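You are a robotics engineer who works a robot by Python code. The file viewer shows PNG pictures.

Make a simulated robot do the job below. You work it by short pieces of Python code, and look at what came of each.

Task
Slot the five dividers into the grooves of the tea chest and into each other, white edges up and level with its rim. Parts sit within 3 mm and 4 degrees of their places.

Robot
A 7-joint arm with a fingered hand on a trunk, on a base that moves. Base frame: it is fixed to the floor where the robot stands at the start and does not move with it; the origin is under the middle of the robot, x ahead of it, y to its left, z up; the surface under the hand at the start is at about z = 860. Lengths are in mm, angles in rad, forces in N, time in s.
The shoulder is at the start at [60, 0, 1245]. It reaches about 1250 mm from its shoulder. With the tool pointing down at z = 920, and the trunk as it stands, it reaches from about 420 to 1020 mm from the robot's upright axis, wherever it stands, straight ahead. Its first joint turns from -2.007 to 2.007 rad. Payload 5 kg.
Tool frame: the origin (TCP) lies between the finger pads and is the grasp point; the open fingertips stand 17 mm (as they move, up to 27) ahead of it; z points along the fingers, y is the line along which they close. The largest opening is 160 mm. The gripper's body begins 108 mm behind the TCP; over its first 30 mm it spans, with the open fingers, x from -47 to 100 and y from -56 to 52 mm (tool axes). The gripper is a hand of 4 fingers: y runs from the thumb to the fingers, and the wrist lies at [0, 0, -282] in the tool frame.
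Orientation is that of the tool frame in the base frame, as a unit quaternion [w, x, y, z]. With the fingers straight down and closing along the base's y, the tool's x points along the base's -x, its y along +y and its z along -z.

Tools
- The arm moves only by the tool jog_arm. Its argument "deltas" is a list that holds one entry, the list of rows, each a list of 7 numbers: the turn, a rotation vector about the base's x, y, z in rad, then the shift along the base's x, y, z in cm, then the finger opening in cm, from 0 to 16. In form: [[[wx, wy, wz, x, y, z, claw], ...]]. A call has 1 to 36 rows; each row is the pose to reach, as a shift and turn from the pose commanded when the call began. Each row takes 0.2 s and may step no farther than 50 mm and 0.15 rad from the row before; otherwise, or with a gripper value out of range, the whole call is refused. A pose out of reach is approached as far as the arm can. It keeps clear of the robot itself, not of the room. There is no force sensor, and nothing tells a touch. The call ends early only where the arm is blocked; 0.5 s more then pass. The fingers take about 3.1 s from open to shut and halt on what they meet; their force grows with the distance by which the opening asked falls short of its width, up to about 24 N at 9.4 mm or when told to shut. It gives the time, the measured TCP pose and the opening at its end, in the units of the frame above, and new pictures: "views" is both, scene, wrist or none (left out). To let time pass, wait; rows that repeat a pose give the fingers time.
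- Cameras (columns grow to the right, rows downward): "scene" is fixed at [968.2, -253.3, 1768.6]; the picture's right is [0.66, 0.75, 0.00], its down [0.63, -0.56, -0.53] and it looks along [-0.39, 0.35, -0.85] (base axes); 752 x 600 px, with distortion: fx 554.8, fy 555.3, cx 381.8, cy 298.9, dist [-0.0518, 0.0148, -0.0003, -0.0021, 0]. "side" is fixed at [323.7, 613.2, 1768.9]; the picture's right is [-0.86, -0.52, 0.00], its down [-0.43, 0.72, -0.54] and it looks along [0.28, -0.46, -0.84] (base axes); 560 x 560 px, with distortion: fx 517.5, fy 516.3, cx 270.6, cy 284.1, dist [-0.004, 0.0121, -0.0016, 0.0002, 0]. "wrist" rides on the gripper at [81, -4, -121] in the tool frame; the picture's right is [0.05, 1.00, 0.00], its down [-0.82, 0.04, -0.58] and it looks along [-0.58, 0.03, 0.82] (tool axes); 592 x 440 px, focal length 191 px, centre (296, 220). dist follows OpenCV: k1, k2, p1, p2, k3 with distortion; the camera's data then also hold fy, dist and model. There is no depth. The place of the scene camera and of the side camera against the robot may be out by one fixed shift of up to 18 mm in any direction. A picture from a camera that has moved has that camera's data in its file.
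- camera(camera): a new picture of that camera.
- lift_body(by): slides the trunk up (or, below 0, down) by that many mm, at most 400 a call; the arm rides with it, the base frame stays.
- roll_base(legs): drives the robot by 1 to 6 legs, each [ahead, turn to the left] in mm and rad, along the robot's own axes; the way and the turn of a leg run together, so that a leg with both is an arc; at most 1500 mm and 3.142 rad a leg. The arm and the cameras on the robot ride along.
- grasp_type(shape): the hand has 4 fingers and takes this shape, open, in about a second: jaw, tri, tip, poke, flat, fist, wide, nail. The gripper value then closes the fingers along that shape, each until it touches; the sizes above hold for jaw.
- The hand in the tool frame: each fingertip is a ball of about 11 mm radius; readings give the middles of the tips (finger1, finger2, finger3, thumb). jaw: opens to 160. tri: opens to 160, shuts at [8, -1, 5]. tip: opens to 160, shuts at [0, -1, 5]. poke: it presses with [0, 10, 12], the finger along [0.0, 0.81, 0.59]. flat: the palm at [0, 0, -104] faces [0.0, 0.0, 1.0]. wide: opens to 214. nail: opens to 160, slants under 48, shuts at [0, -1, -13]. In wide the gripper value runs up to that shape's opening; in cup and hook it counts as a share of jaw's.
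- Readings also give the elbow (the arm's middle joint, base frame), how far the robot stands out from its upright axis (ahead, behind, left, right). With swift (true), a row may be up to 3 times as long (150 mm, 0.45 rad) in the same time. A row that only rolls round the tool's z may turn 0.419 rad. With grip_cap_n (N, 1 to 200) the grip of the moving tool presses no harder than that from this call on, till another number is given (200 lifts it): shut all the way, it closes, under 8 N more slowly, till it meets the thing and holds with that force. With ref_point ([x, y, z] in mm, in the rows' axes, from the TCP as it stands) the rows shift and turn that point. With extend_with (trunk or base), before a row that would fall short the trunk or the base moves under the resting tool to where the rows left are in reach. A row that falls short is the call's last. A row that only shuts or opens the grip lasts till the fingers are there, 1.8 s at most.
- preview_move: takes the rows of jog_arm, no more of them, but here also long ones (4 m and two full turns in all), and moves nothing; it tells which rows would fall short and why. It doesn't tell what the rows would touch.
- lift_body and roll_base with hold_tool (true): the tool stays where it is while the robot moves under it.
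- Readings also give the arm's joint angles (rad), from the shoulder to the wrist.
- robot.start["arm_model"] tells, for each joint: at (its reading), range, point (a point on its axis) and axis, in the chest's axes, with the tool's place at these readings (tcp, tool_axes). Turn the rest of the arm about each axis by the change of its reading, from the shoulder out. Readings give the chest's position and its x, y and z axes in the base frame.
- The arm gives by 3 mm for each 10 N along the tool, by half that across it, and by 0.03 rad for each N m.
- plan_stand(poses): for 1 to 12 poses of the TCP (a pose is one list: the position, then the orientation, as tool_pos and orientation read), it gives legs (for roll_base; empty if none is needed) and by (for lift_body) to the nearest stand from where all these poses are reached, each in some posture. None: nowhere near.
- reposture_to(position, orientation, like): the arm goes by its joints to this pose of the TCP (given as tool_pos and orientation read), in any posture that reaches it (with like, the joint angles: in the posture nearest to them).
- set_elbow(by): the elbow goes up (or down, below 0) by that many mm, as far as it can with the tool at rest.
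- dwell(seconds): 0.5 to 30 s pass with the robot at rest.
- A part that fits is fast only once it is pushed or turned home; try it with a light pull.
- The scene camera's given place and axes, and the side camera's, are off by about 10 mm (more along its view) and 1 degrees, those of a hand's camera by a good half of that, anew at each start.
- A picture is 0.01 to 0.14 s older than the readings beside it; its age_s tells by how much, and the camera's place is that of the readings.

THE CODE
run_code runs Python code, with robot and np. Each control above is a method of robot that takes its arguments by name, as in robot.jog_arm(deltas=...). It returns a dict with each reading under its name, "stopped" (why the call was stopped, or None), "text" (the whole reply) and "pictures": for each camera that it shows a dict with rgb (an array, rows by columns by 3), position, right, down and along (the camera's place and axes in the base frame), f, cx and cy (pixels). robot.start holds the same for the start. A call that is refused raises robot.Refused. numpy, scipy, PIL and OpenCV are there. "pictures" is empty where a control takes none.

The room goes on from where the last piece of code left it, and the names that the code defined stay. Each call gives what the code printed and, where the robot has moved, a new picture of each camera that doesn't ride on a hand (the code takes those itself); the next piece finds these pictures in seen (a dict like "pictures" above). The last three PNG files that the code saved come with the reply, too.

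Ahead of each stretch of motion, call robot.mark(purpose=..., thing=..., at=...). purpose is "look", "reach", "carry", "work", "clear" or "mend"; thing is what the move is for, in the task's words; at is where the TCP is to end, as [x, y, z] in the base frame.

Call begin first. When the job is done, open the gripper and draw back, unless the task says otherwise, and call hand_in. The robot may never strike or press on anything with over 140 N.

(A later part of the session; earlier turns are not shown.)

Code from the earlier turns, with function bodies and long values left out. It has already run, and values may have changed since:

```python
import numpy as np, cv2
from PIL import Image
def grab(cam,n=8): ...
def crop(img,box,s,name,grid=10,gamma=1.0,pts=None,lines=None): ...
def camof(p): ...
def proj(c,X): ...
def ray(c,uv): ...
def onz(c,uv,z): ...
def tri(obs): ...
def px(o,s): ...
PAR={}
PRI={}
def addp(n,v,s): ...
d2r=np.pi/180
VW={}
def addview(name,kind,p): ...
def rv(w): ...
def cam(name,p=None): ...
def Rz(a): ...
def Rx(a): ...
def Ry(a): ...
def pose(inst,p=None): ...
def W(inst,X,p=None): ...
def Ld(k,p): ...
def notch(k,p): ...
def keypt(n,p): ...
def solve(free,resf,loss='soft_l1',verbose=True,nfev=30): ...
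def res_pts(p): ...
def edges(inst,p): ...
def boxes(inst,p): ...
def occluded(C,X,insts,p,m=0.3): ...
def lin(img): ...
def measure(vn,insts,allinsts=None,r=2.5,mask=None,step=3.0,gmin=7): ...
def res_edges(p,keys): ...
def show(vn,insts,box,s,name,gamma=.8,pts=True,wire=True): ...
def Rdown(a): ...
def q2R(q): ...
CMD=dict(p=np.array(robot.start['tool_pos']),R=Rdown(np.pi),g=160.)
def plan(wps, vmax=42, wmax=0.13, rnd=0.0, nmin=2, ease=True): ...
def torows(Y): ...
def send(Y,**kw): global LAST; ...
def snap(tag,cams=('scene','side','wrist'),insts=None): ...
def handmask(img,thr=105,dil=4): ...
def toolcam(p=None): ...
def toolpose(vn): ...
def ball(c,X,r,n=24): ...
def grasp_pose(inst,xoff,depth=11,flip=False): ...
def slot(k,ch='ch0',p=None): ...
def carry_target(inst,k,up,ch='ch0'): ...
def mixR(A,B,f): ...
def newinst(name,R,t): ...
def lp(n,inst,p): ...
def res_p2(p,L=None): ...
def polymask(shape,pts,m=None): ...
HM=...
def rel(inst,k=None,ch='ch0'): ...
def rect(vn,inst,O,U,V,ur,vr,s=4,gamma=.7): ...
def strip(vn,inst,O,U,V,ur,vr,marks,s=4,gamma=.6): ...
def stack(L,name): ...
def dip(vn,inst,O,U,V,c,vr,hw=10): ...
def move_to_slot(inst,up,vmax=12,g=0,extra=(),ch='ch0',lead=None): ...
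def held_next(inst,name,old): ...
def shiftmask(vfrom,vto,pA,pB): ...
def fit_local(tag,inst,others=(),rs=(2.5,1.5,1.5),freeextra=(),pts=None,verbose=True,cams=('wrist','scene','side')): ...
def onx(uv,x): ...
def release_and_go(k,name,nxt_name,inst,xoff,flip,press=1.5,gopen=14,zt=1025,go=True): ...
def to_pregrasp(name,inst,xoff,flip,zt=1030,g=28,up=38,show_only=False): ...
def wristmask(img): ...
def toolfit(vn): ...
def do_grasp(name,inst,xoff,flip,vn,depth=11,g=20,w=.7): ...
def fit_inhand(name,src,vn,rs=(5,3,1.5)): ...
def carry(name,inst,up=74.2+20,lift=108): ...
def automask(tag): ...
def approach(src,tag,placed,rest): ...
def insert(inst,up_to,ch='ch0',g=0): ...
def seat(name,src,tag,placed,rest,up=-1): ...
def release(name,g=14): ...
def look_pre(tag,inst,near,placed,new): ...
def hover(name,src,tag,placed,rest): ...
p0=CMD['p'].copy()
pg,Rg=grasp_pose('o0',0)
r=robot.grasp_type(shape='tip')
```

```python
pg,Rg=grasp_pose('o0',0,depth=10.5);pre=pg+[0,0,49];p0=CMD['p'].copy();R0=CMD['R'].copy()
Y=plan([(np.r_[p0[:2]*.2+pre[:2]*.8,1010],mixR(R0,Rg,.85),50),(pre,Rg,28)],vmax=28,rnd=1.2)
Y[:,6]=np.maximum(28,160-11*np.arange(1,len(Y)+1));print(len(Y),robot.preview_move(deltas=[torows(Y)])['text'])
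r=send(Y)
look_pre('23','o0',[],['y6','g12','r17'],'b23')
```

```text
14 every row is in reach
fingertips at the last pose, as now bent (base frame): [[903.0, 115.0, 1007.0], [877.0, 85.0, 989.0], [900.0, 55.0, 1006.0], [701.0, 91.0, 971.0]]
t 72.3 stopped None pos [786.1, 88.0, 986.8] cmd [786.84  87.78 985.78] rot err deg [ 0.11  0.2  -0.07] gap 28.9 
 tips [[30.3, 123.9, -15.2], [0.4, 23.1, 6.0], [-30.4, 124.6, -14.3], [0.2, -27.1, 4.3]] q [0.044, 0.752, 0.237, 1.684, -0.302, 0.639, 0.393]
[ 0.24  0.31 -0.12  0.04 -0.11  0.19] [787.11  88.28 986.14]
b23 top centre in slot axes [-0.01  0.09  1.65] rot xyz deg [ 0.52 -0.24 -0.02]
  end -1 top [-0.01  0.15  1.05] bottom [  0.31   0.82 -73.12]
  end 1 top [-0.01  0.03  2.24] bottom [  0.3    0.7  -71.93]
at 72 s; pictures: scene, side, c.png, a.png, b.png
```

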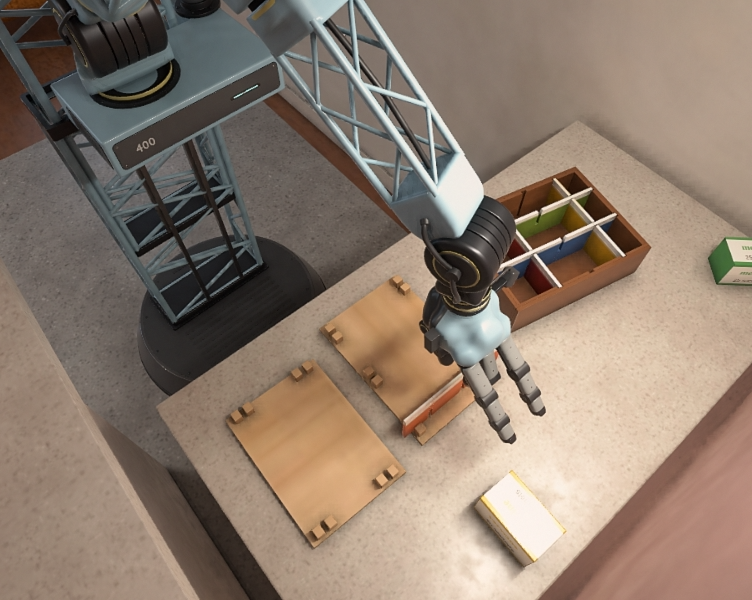

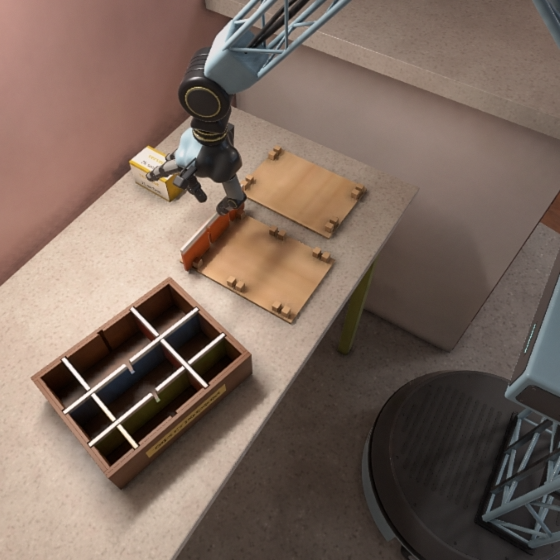

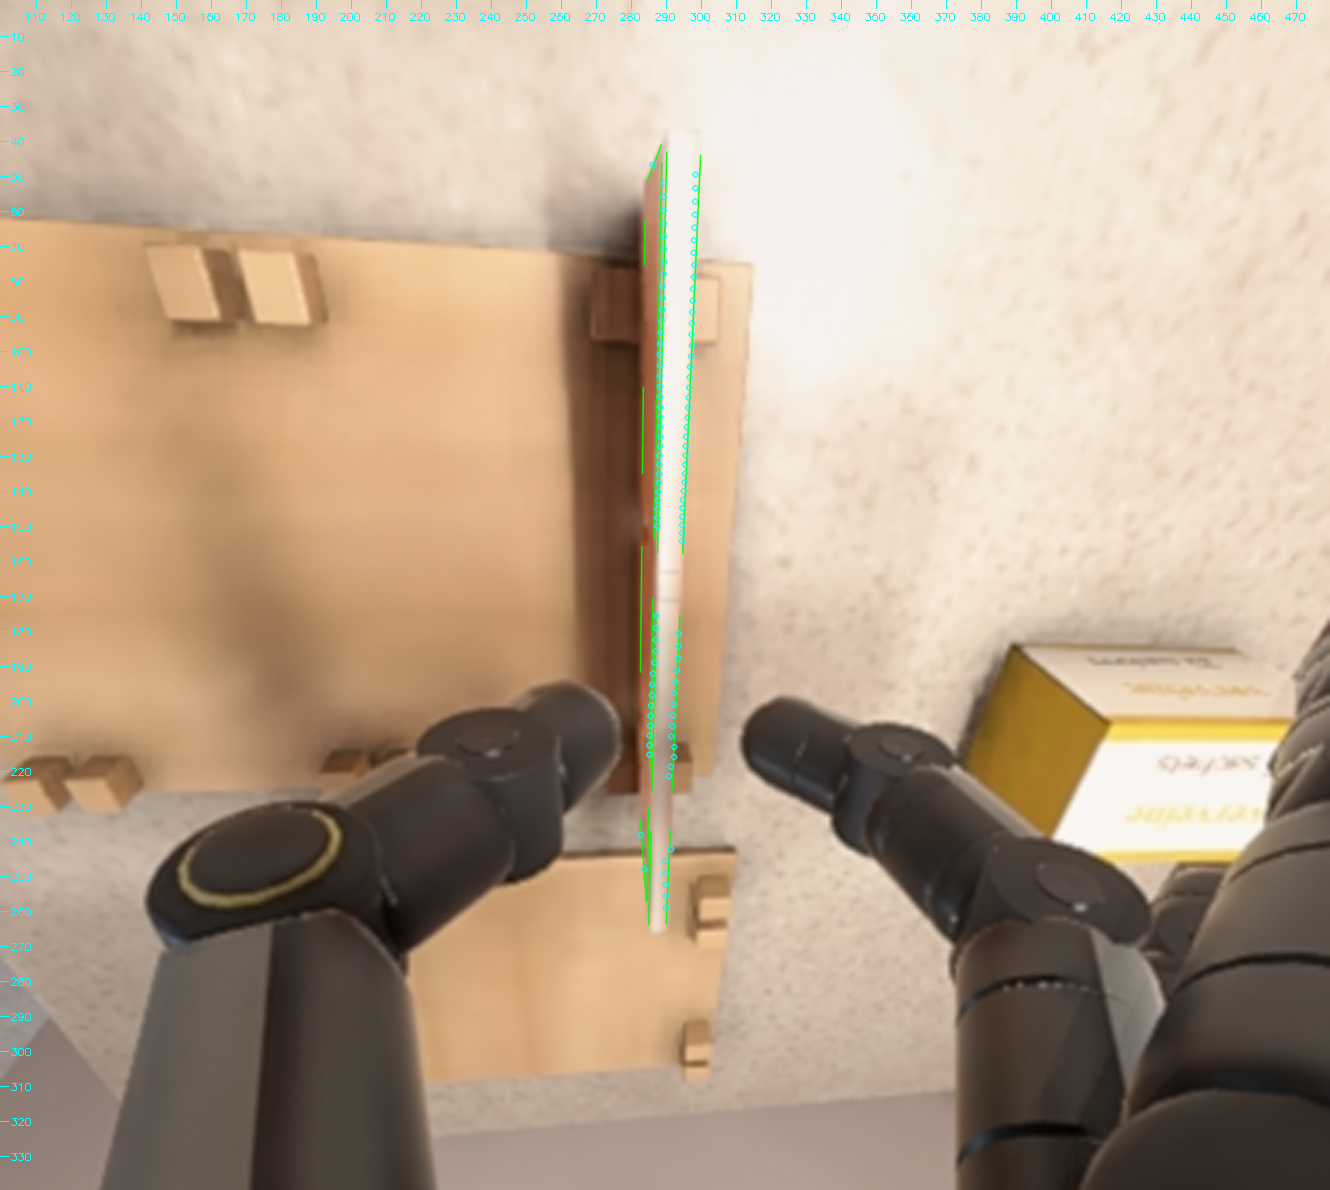

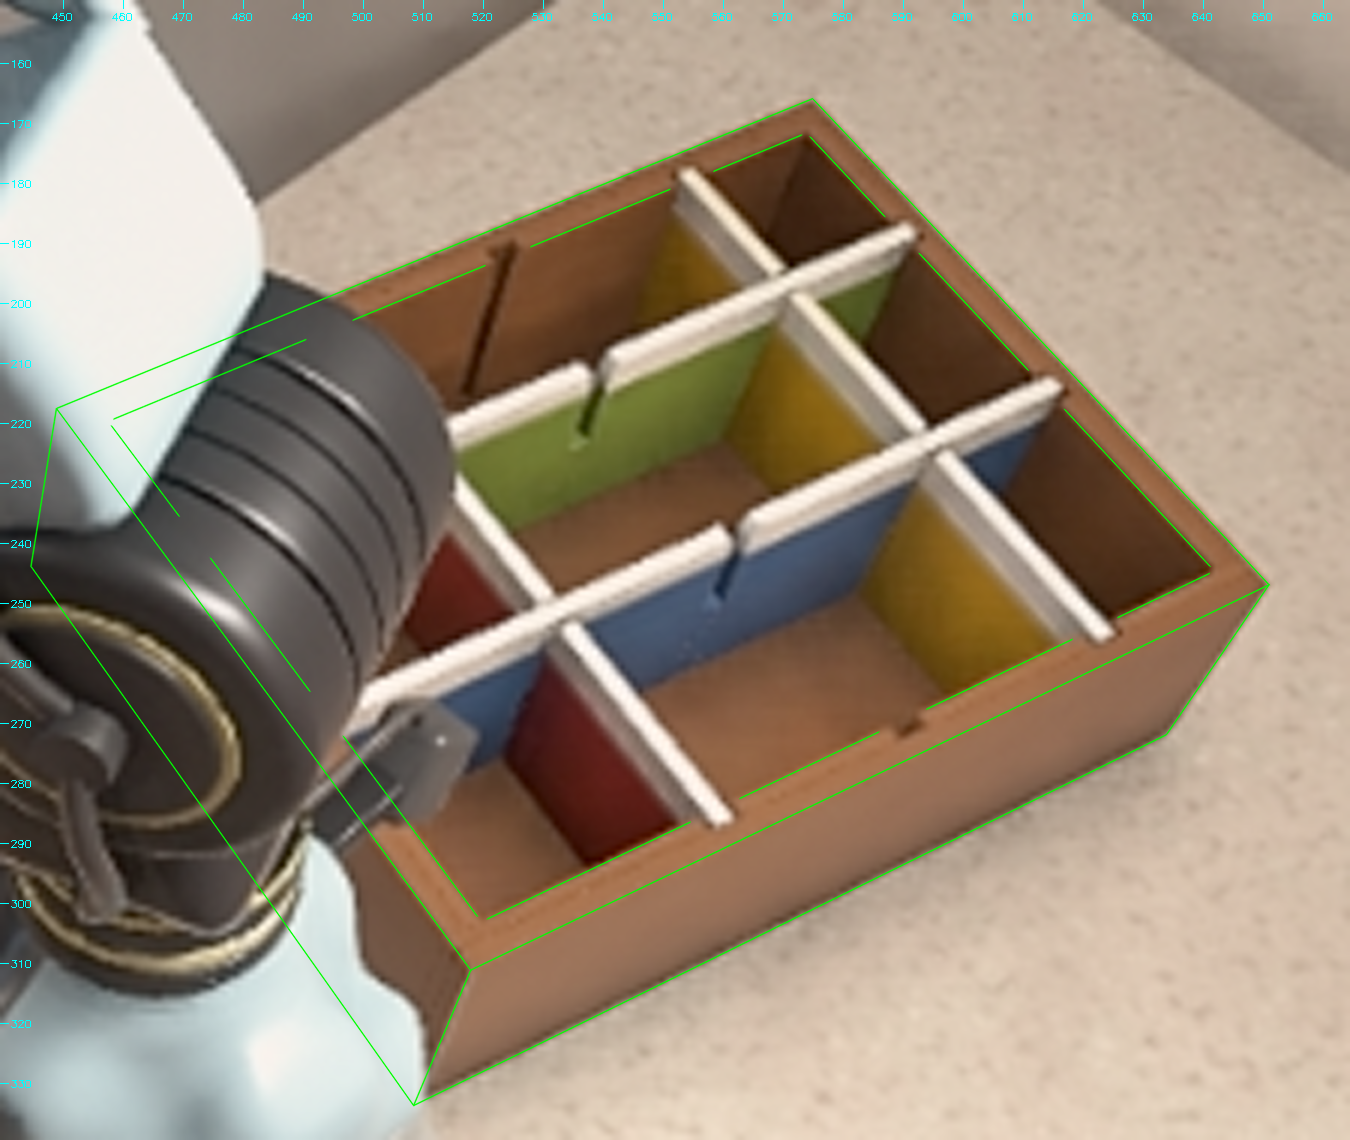

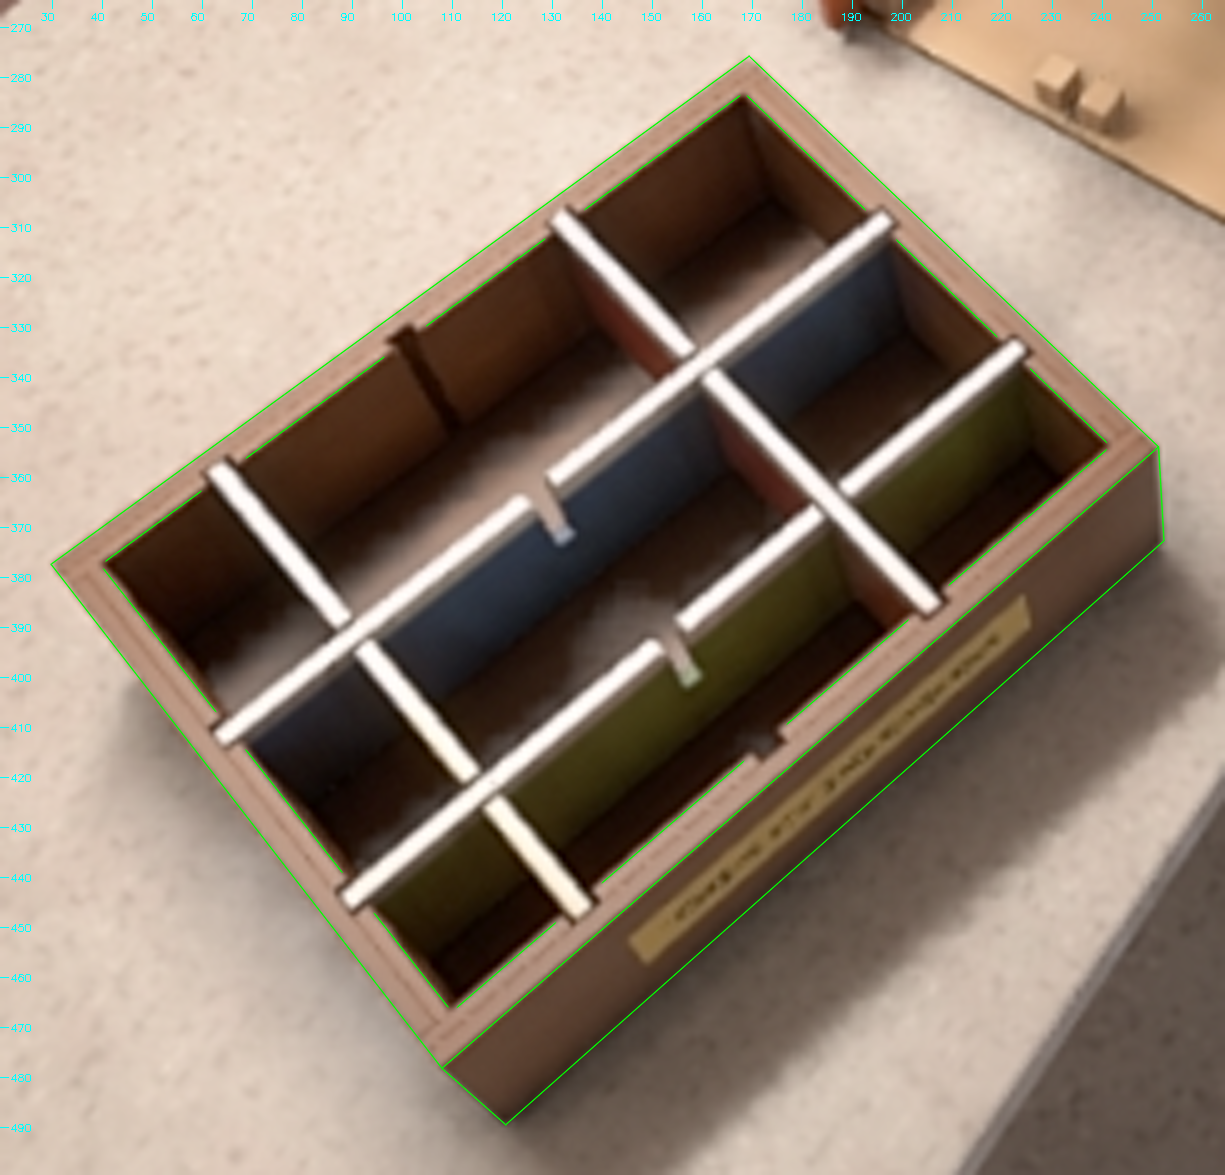

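```python
GP=np.array([0,-1.2,5.])
r=do_grasp('orange divider','o0',0,False,'wrist23',depth=11.5)
snap('24',cams=('wrist',),insts=['o0'])
HMJ=HM
img=VW['wrist24']['img'];m=handmask(img,dil=2);m[335:]=1;m[:,280:304]&=HMJ[:,280:304];m[:170,:440]=0;HM=m
fit_inhand('o24','o0','wrist24',rs=(4,2,1.5))
show('wrist24',['o24'],(200,0,400,340),3.5,'c.png',gamma=.9)
Image.fromarray((img*np.where(HM,.4,1)[...,None]+HM[...,None]*np.array([80,0,0])).astype(np.uint8)).save('a.png')
```

```text
arm error [0.26 0.51 0.36] [-0.1   0.24  0.36]
t 75.3 stopped None pos [788.7, 87.0, 935.3] cmd [787.16  87.41 935.58] rot err deg [-0.12  0.37  0.18] gap 2.1 
 tips [[30.2, 111.1, -5.2], [-0.1, 10.7, 5.8], [-29.6, 113.4, -5.1], [0.3, -11.8, 3.3]] q [0.023, 0.82, 0.208, 1.684, -0.318, 0.565, 0.408]
o24 [-2.59  0.05  1.02  0.1  -3.74 -0.09]
at 75 s; pictures: scene, side, c.png, a.png
```

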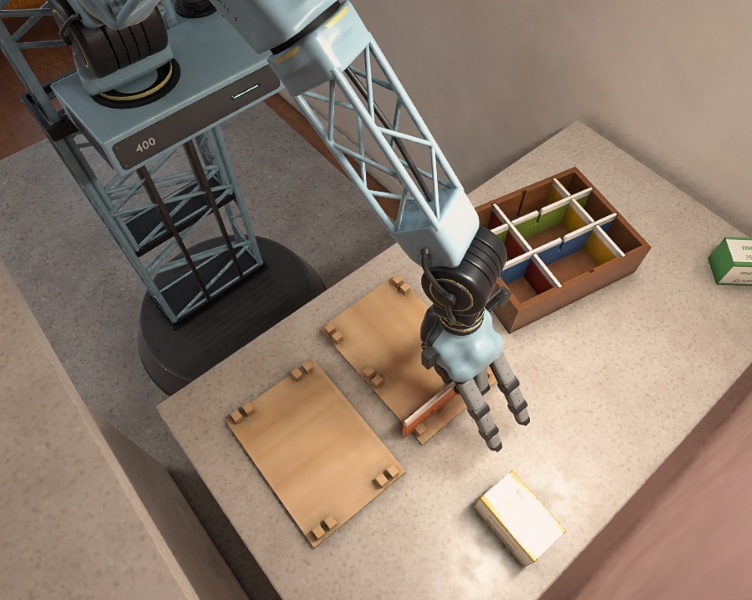

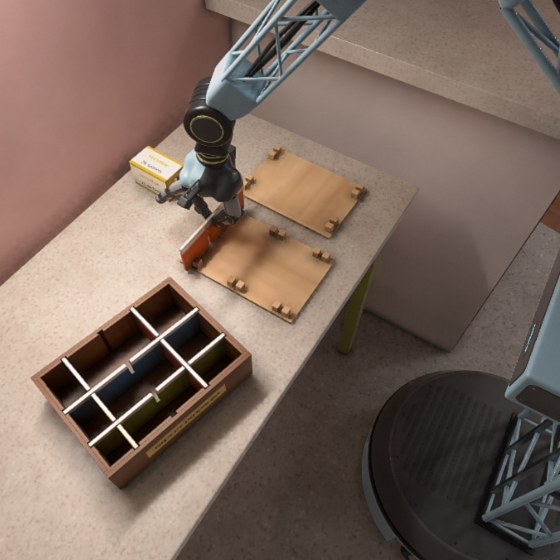

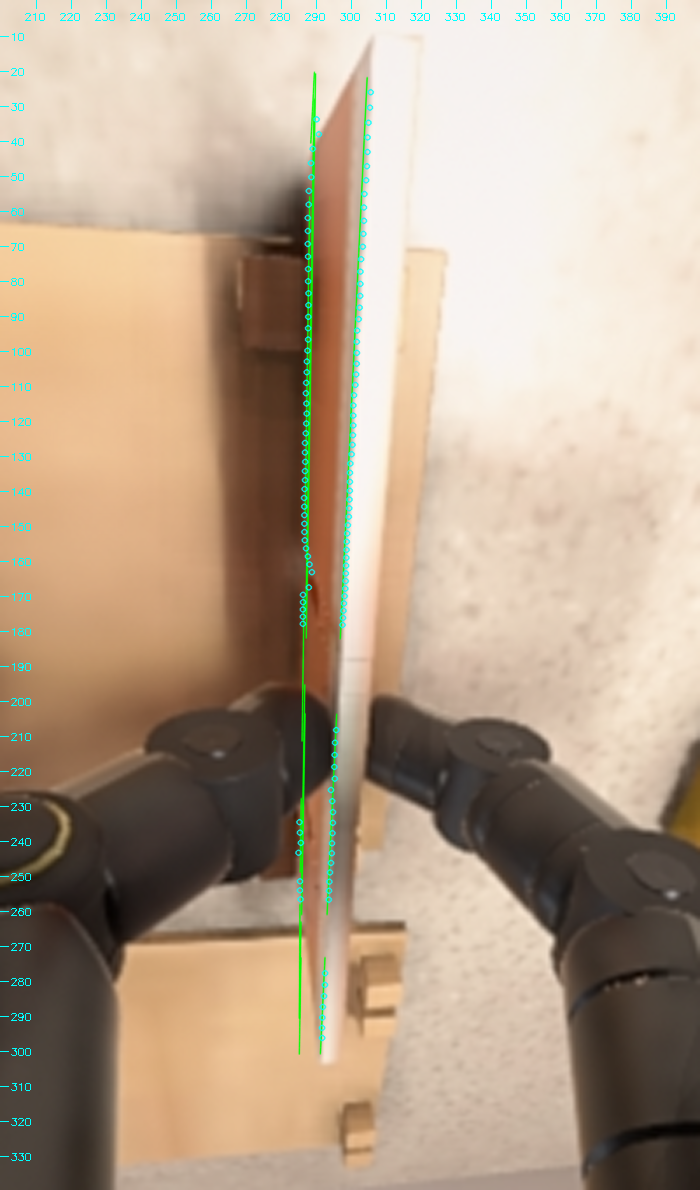

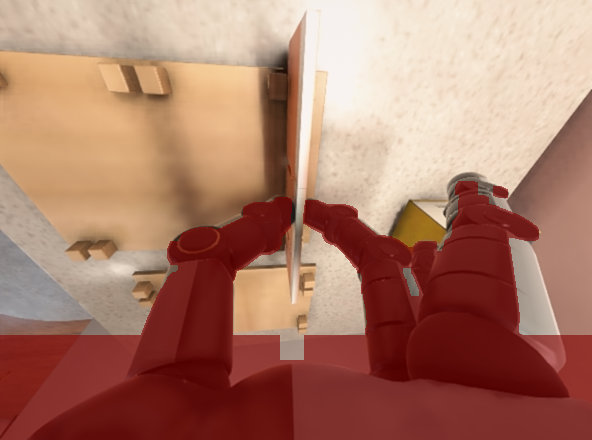

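```python
HM[335:]=1;HM[170:,455:]=1
newinst('o25',*pose('o0'));PAR['o25'][0]+=3;PAR['o25'][4]+=2.5*d2r
fit_inhand('o24','o25','wrist24',rs=(3,2,1.5));print((PAR['o24']-PAR['o0'])*[1,1,1,57,57,57])
show('wrist24',['o24'],(200,0,400,340),3.5,'c.png',gamma=1.3)
```

```text
o24 [ 0.77  0.18  0.23 -0.02 -1.16  0.02]
[ 3.77  0.18  0.23 -0.02  1.33  0.02]
at 75 s; pictures: c.png
```

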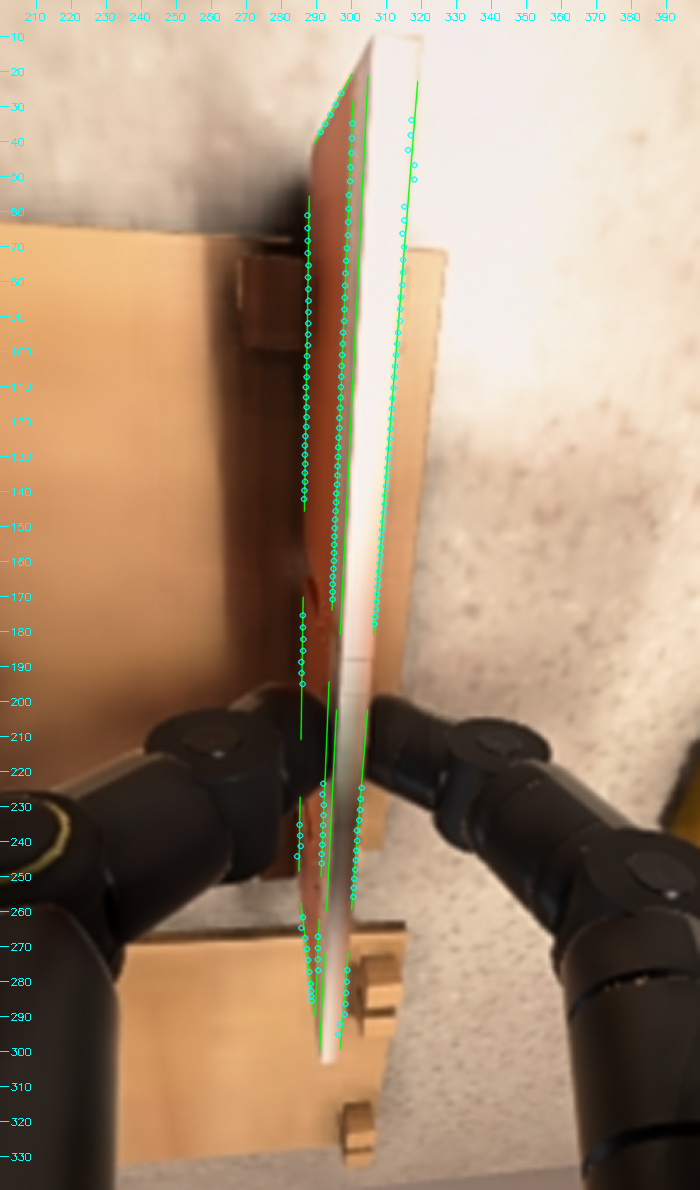

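```python
ph,Rh=carry_target('o24','o',0)
robot.mark(purpose='carry',thing='orange divider',at=[float(x) for x in ph])
old=dict(CMD)
r=send(plan([(CMD['p']+[0,0,70],CMD['R'],0)],vmax=22))
held_next('o24','o26',old)
snap('26',insts=['o26']);automask('26')
fit_local('26','o26',[],rs=(3,2,1.5));print((PAR['o26']-PAR['o24'])*[1,1,1,57,57,57])
show('wrist26',['o26'],(200,0,400,340),3.5,'c.png',gamma=1.3)
show('scene26',['o26'],(385,290,545,450),6,'a.png')
show('side26',['o26'],(150,150,270,280),7,'b.png')
```

```text
t 76.9 stopped None pos [787.7, 87.6, 1005.5] cmd [ 787.16   87.41 1005.58] rot err deg [-0.04  0.29  0.18] gap 2.1 
 tips [[29.4, 95.3, 3.1], [-0.1, 10.7, 5.8], [-30.0, 95.7, 4.0], [0.3, -11.8, 3.3]] q [0.051, 0.724, 0.25, 1.682, -0.3, 0.663, 0.393]
n 208 median|r| 0.23
o26 [789.17  88.31  71.11  88.     0.61   0.59] +- [0.17 0.35 0.32 0.08 0.1  0.32]
wrist view shift [-0.12 -0.1  -0.47 -0.01  0.05  0.01]
[-1.23  0.35 71.42 -0.1  -0.37  0.61]
at 77 s; pictures: scene, side, c.png, a.png, b.png
```

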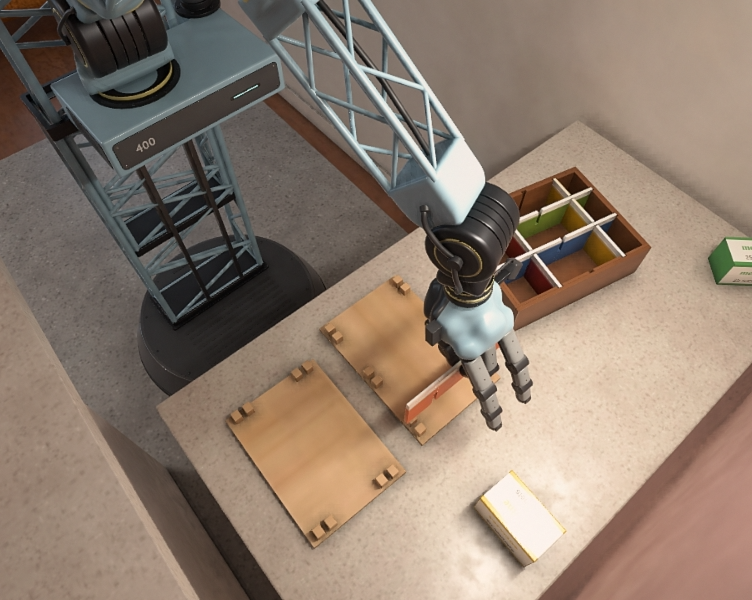

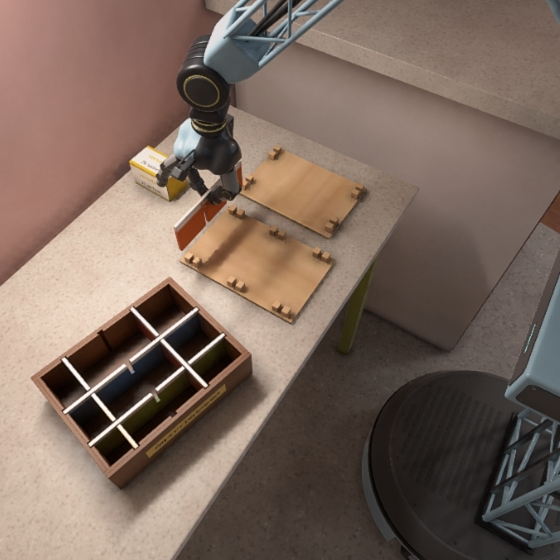

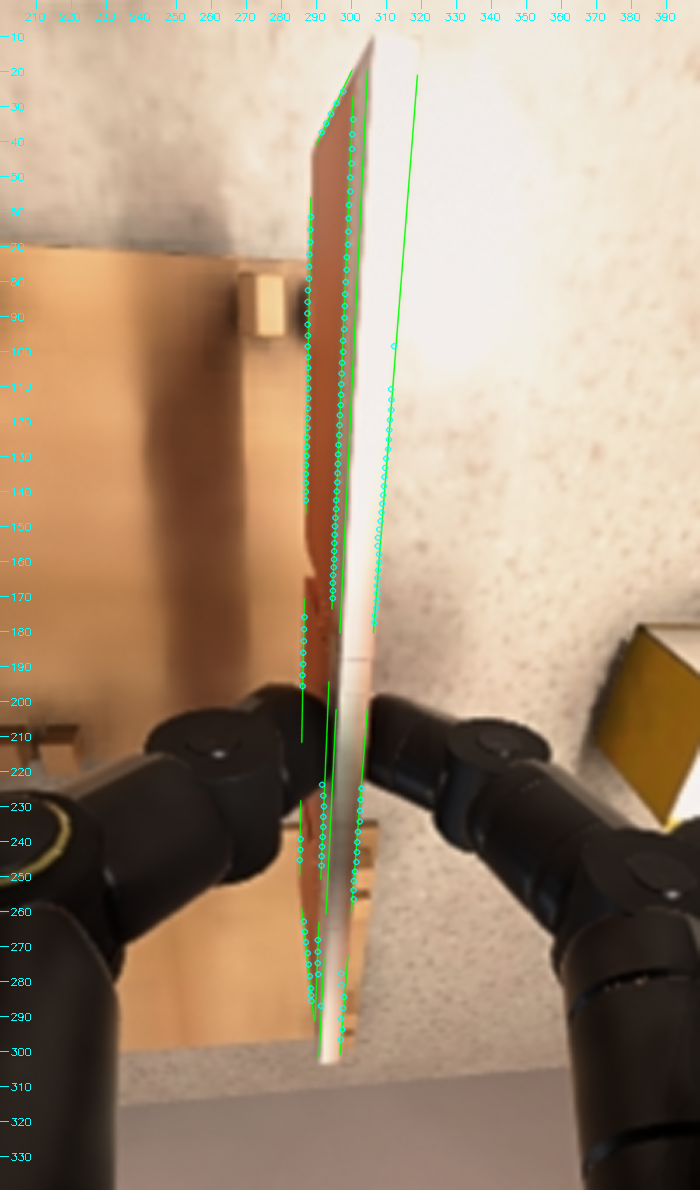

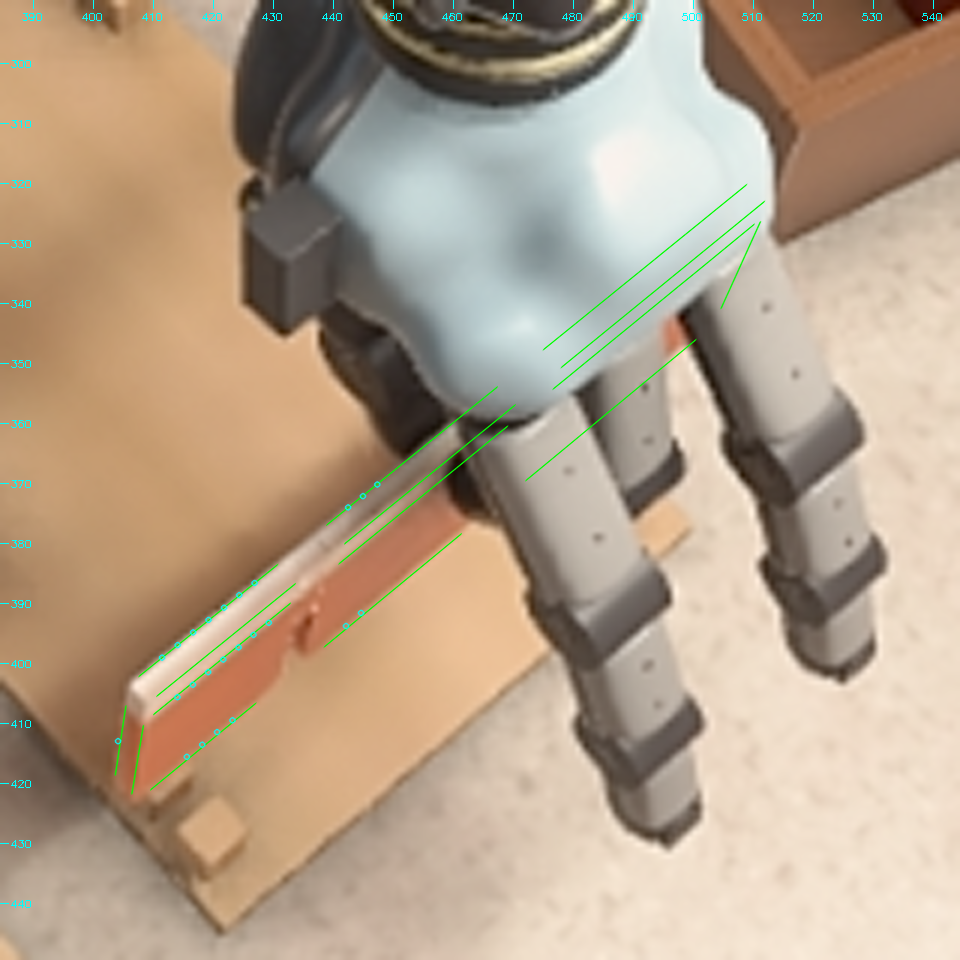

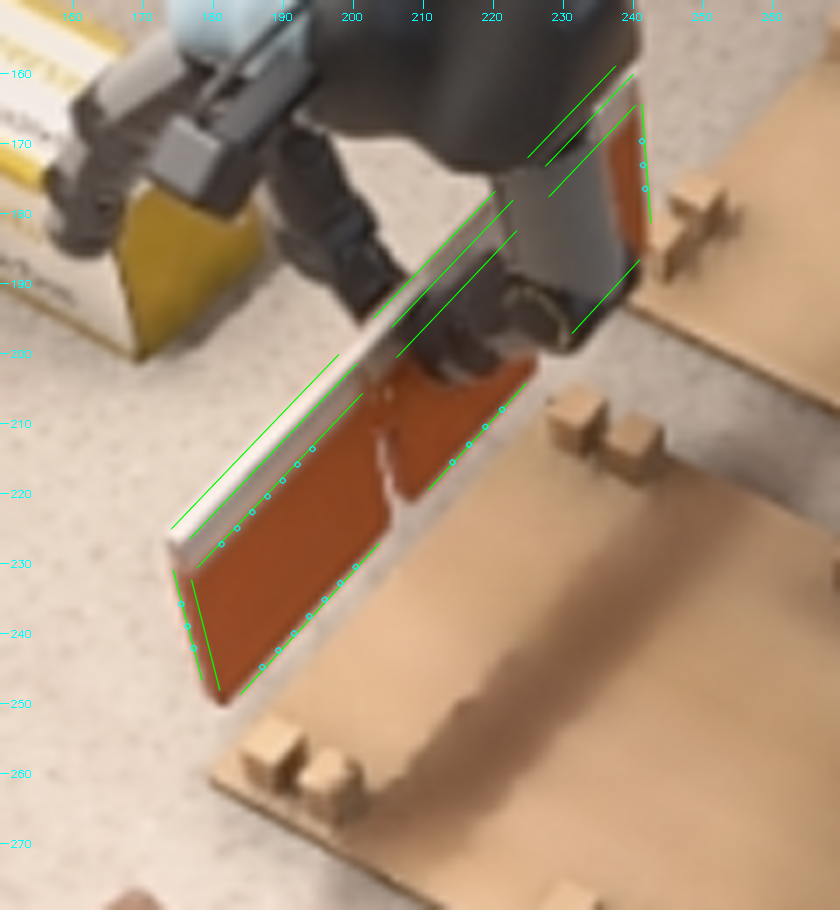

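```python
pv=robot.preview_move(deltas=[[[0,0,0,0,0,0,0]]]);print(pv)
R,t=toolfit('wrist26')
for k,v in pv.items():
    if 'fingertips' in k: print((np.array(v)-t)@R)
a=VW['wrist24']['img'];b=VW['wrist26']['img'];c=grab('wrist',4)['rgb']
Image.fromarray(np.vstack([np.hstack([VW['wrist23']['img'],a]),np.hstack([b,c])])).save('a.png')
```

```text
{'stopped': None, 'text': 'every row is in reach\nfingertips at the last pose, as now bent (base frame): [[884.0, 114.0, 1013.0], [800.0, 87.0, 1002.0], [883.0, 54.0, 1013.0], [778.0, 88.0, 1002.0]]', 'every row is in reach': '', 'fingertips at the last pose, as now bent (base frame)': [[884.0, 114.0, 1013.0], [800.0, 87.0, 1002.0], [883.0, 54.0, 1013.0], [778.0, 88.0, 1002.0]], 'pictures': {}}
[[ 28.94  95.92   3.58]
 [ -0.74  12.13   5.65]
 [-31.06  96.85   3.73]
 [ -0.45  -9.76   3.29]]
at 77 s; pictures: scene, side, a.png
```

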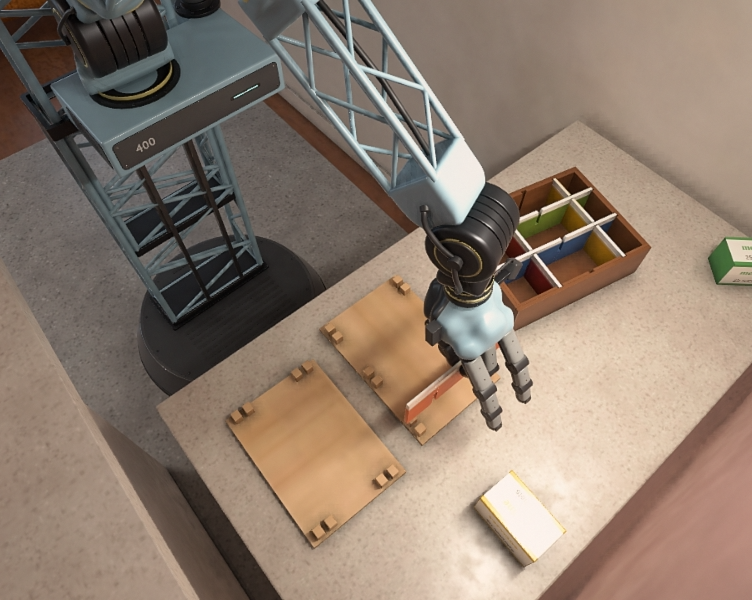

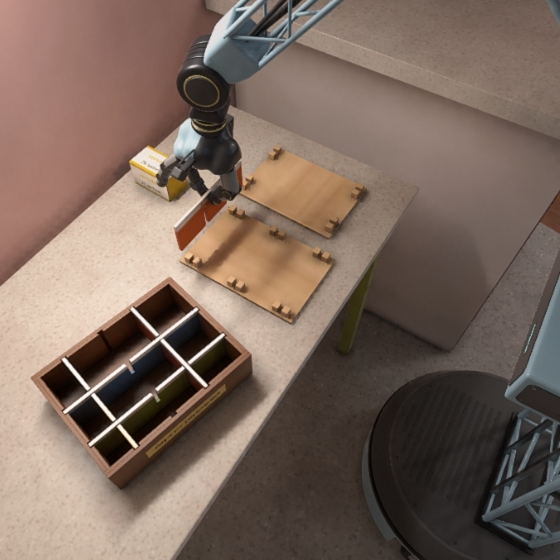

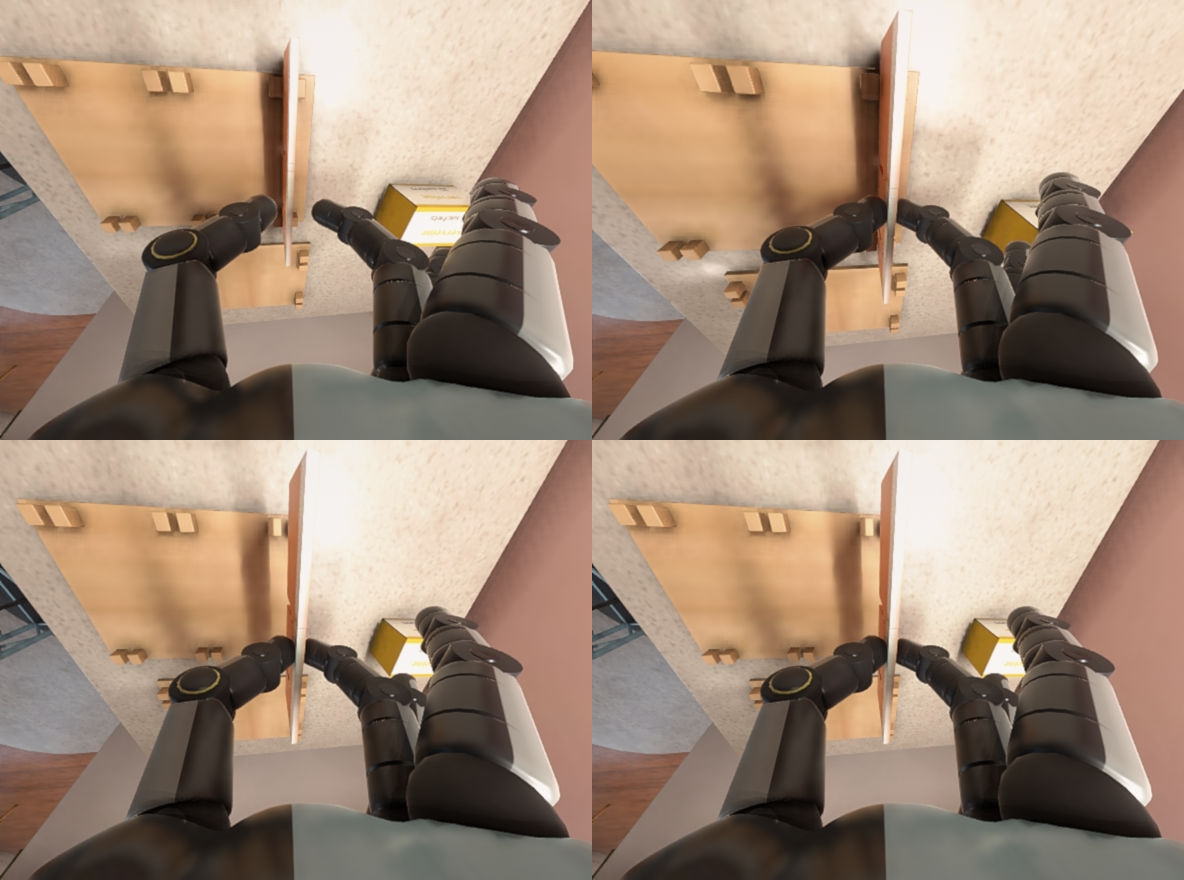

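```python
PAR['o26'][5]=0
img=VW['wrist26']['img'];m=handmask(img,dil=3);m[:,280:304]&=HMJ[:,280:304];m[:155,:400]=0;m[335:]=1;m[165:,425:]=1;HM=m
_carry=carry
def carry(name,inst,up=74.2+20,lift=38):
    k=inst[0];ph,Rh=carry_target(inst,k,up);p0=CMD['p'].copy();R0=CMD['R'].copy()
    Y=plan([(p0+[0,8,lift],mixR(R0,Rh,.04),0),(np.r_[(p0[:2]*.1+ph[:2]*.9),ph[2]+14],mixR(R0,Rh,.93),0),(ph,Rh,0)],vmax=32,wmax=.11,rnd=1.0)
    pv=robot.preview_move(deltas=[torows(Y)])['text'];print(len(Y),pv)
    assert 'every row is in reach' in pv
    return send(Y)
hover('orange divider','o26','27',['y6','g12','r17','b23'],[])
```

```text
19 every row is in reach
fingertips at the last pose, as now bent (base frame): [[708.0, 349.0, 1038.0], [700.0, 437.0, 1025.0], [650.0, 363.0, 1038.0], [706.0, 458.0, 1026.0]]
t 81.2 stopped None pos [703.4, 448.9, 1030.2] cmd [ 702.04  447.6  1029.03] rot err deg [-0.05  0.1  -0.03] gap 2.1 
 tips [[29.4, 95.3, 3.1], [-0.1, 10.7, 5.8], [-30.0, 95.7, 4.0], [0.3, -11.8, 3.3]] q [-0.749, 0.871, -0.188, 1.316, 0.073, 1.059, 2.409]
n 988 median|r| 0.4
o27 [702.27 446.24  95.52 -14.83   0.12  -0.2 ] +- [0.2  0.1  0.22 0.04 0.08 0.16]
wrist view shift [-0.59 -0.35 -0.54  0.05  0.02  0.01]
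o27 top centre in slot axes [-0.41  0.63 95.14] rot xyz deg [ 0.12 -0.2  -0.13]
  end -1 top [-0.41  0.88 94.78] bottom [-0.16  1.04 20.6 ]
  end 1 top [-0.41  0.38 95.51] bottom [-0.16  0.53 21.33]
at 81 s; pictures: scene, side, c.png, a.png, b.png
```

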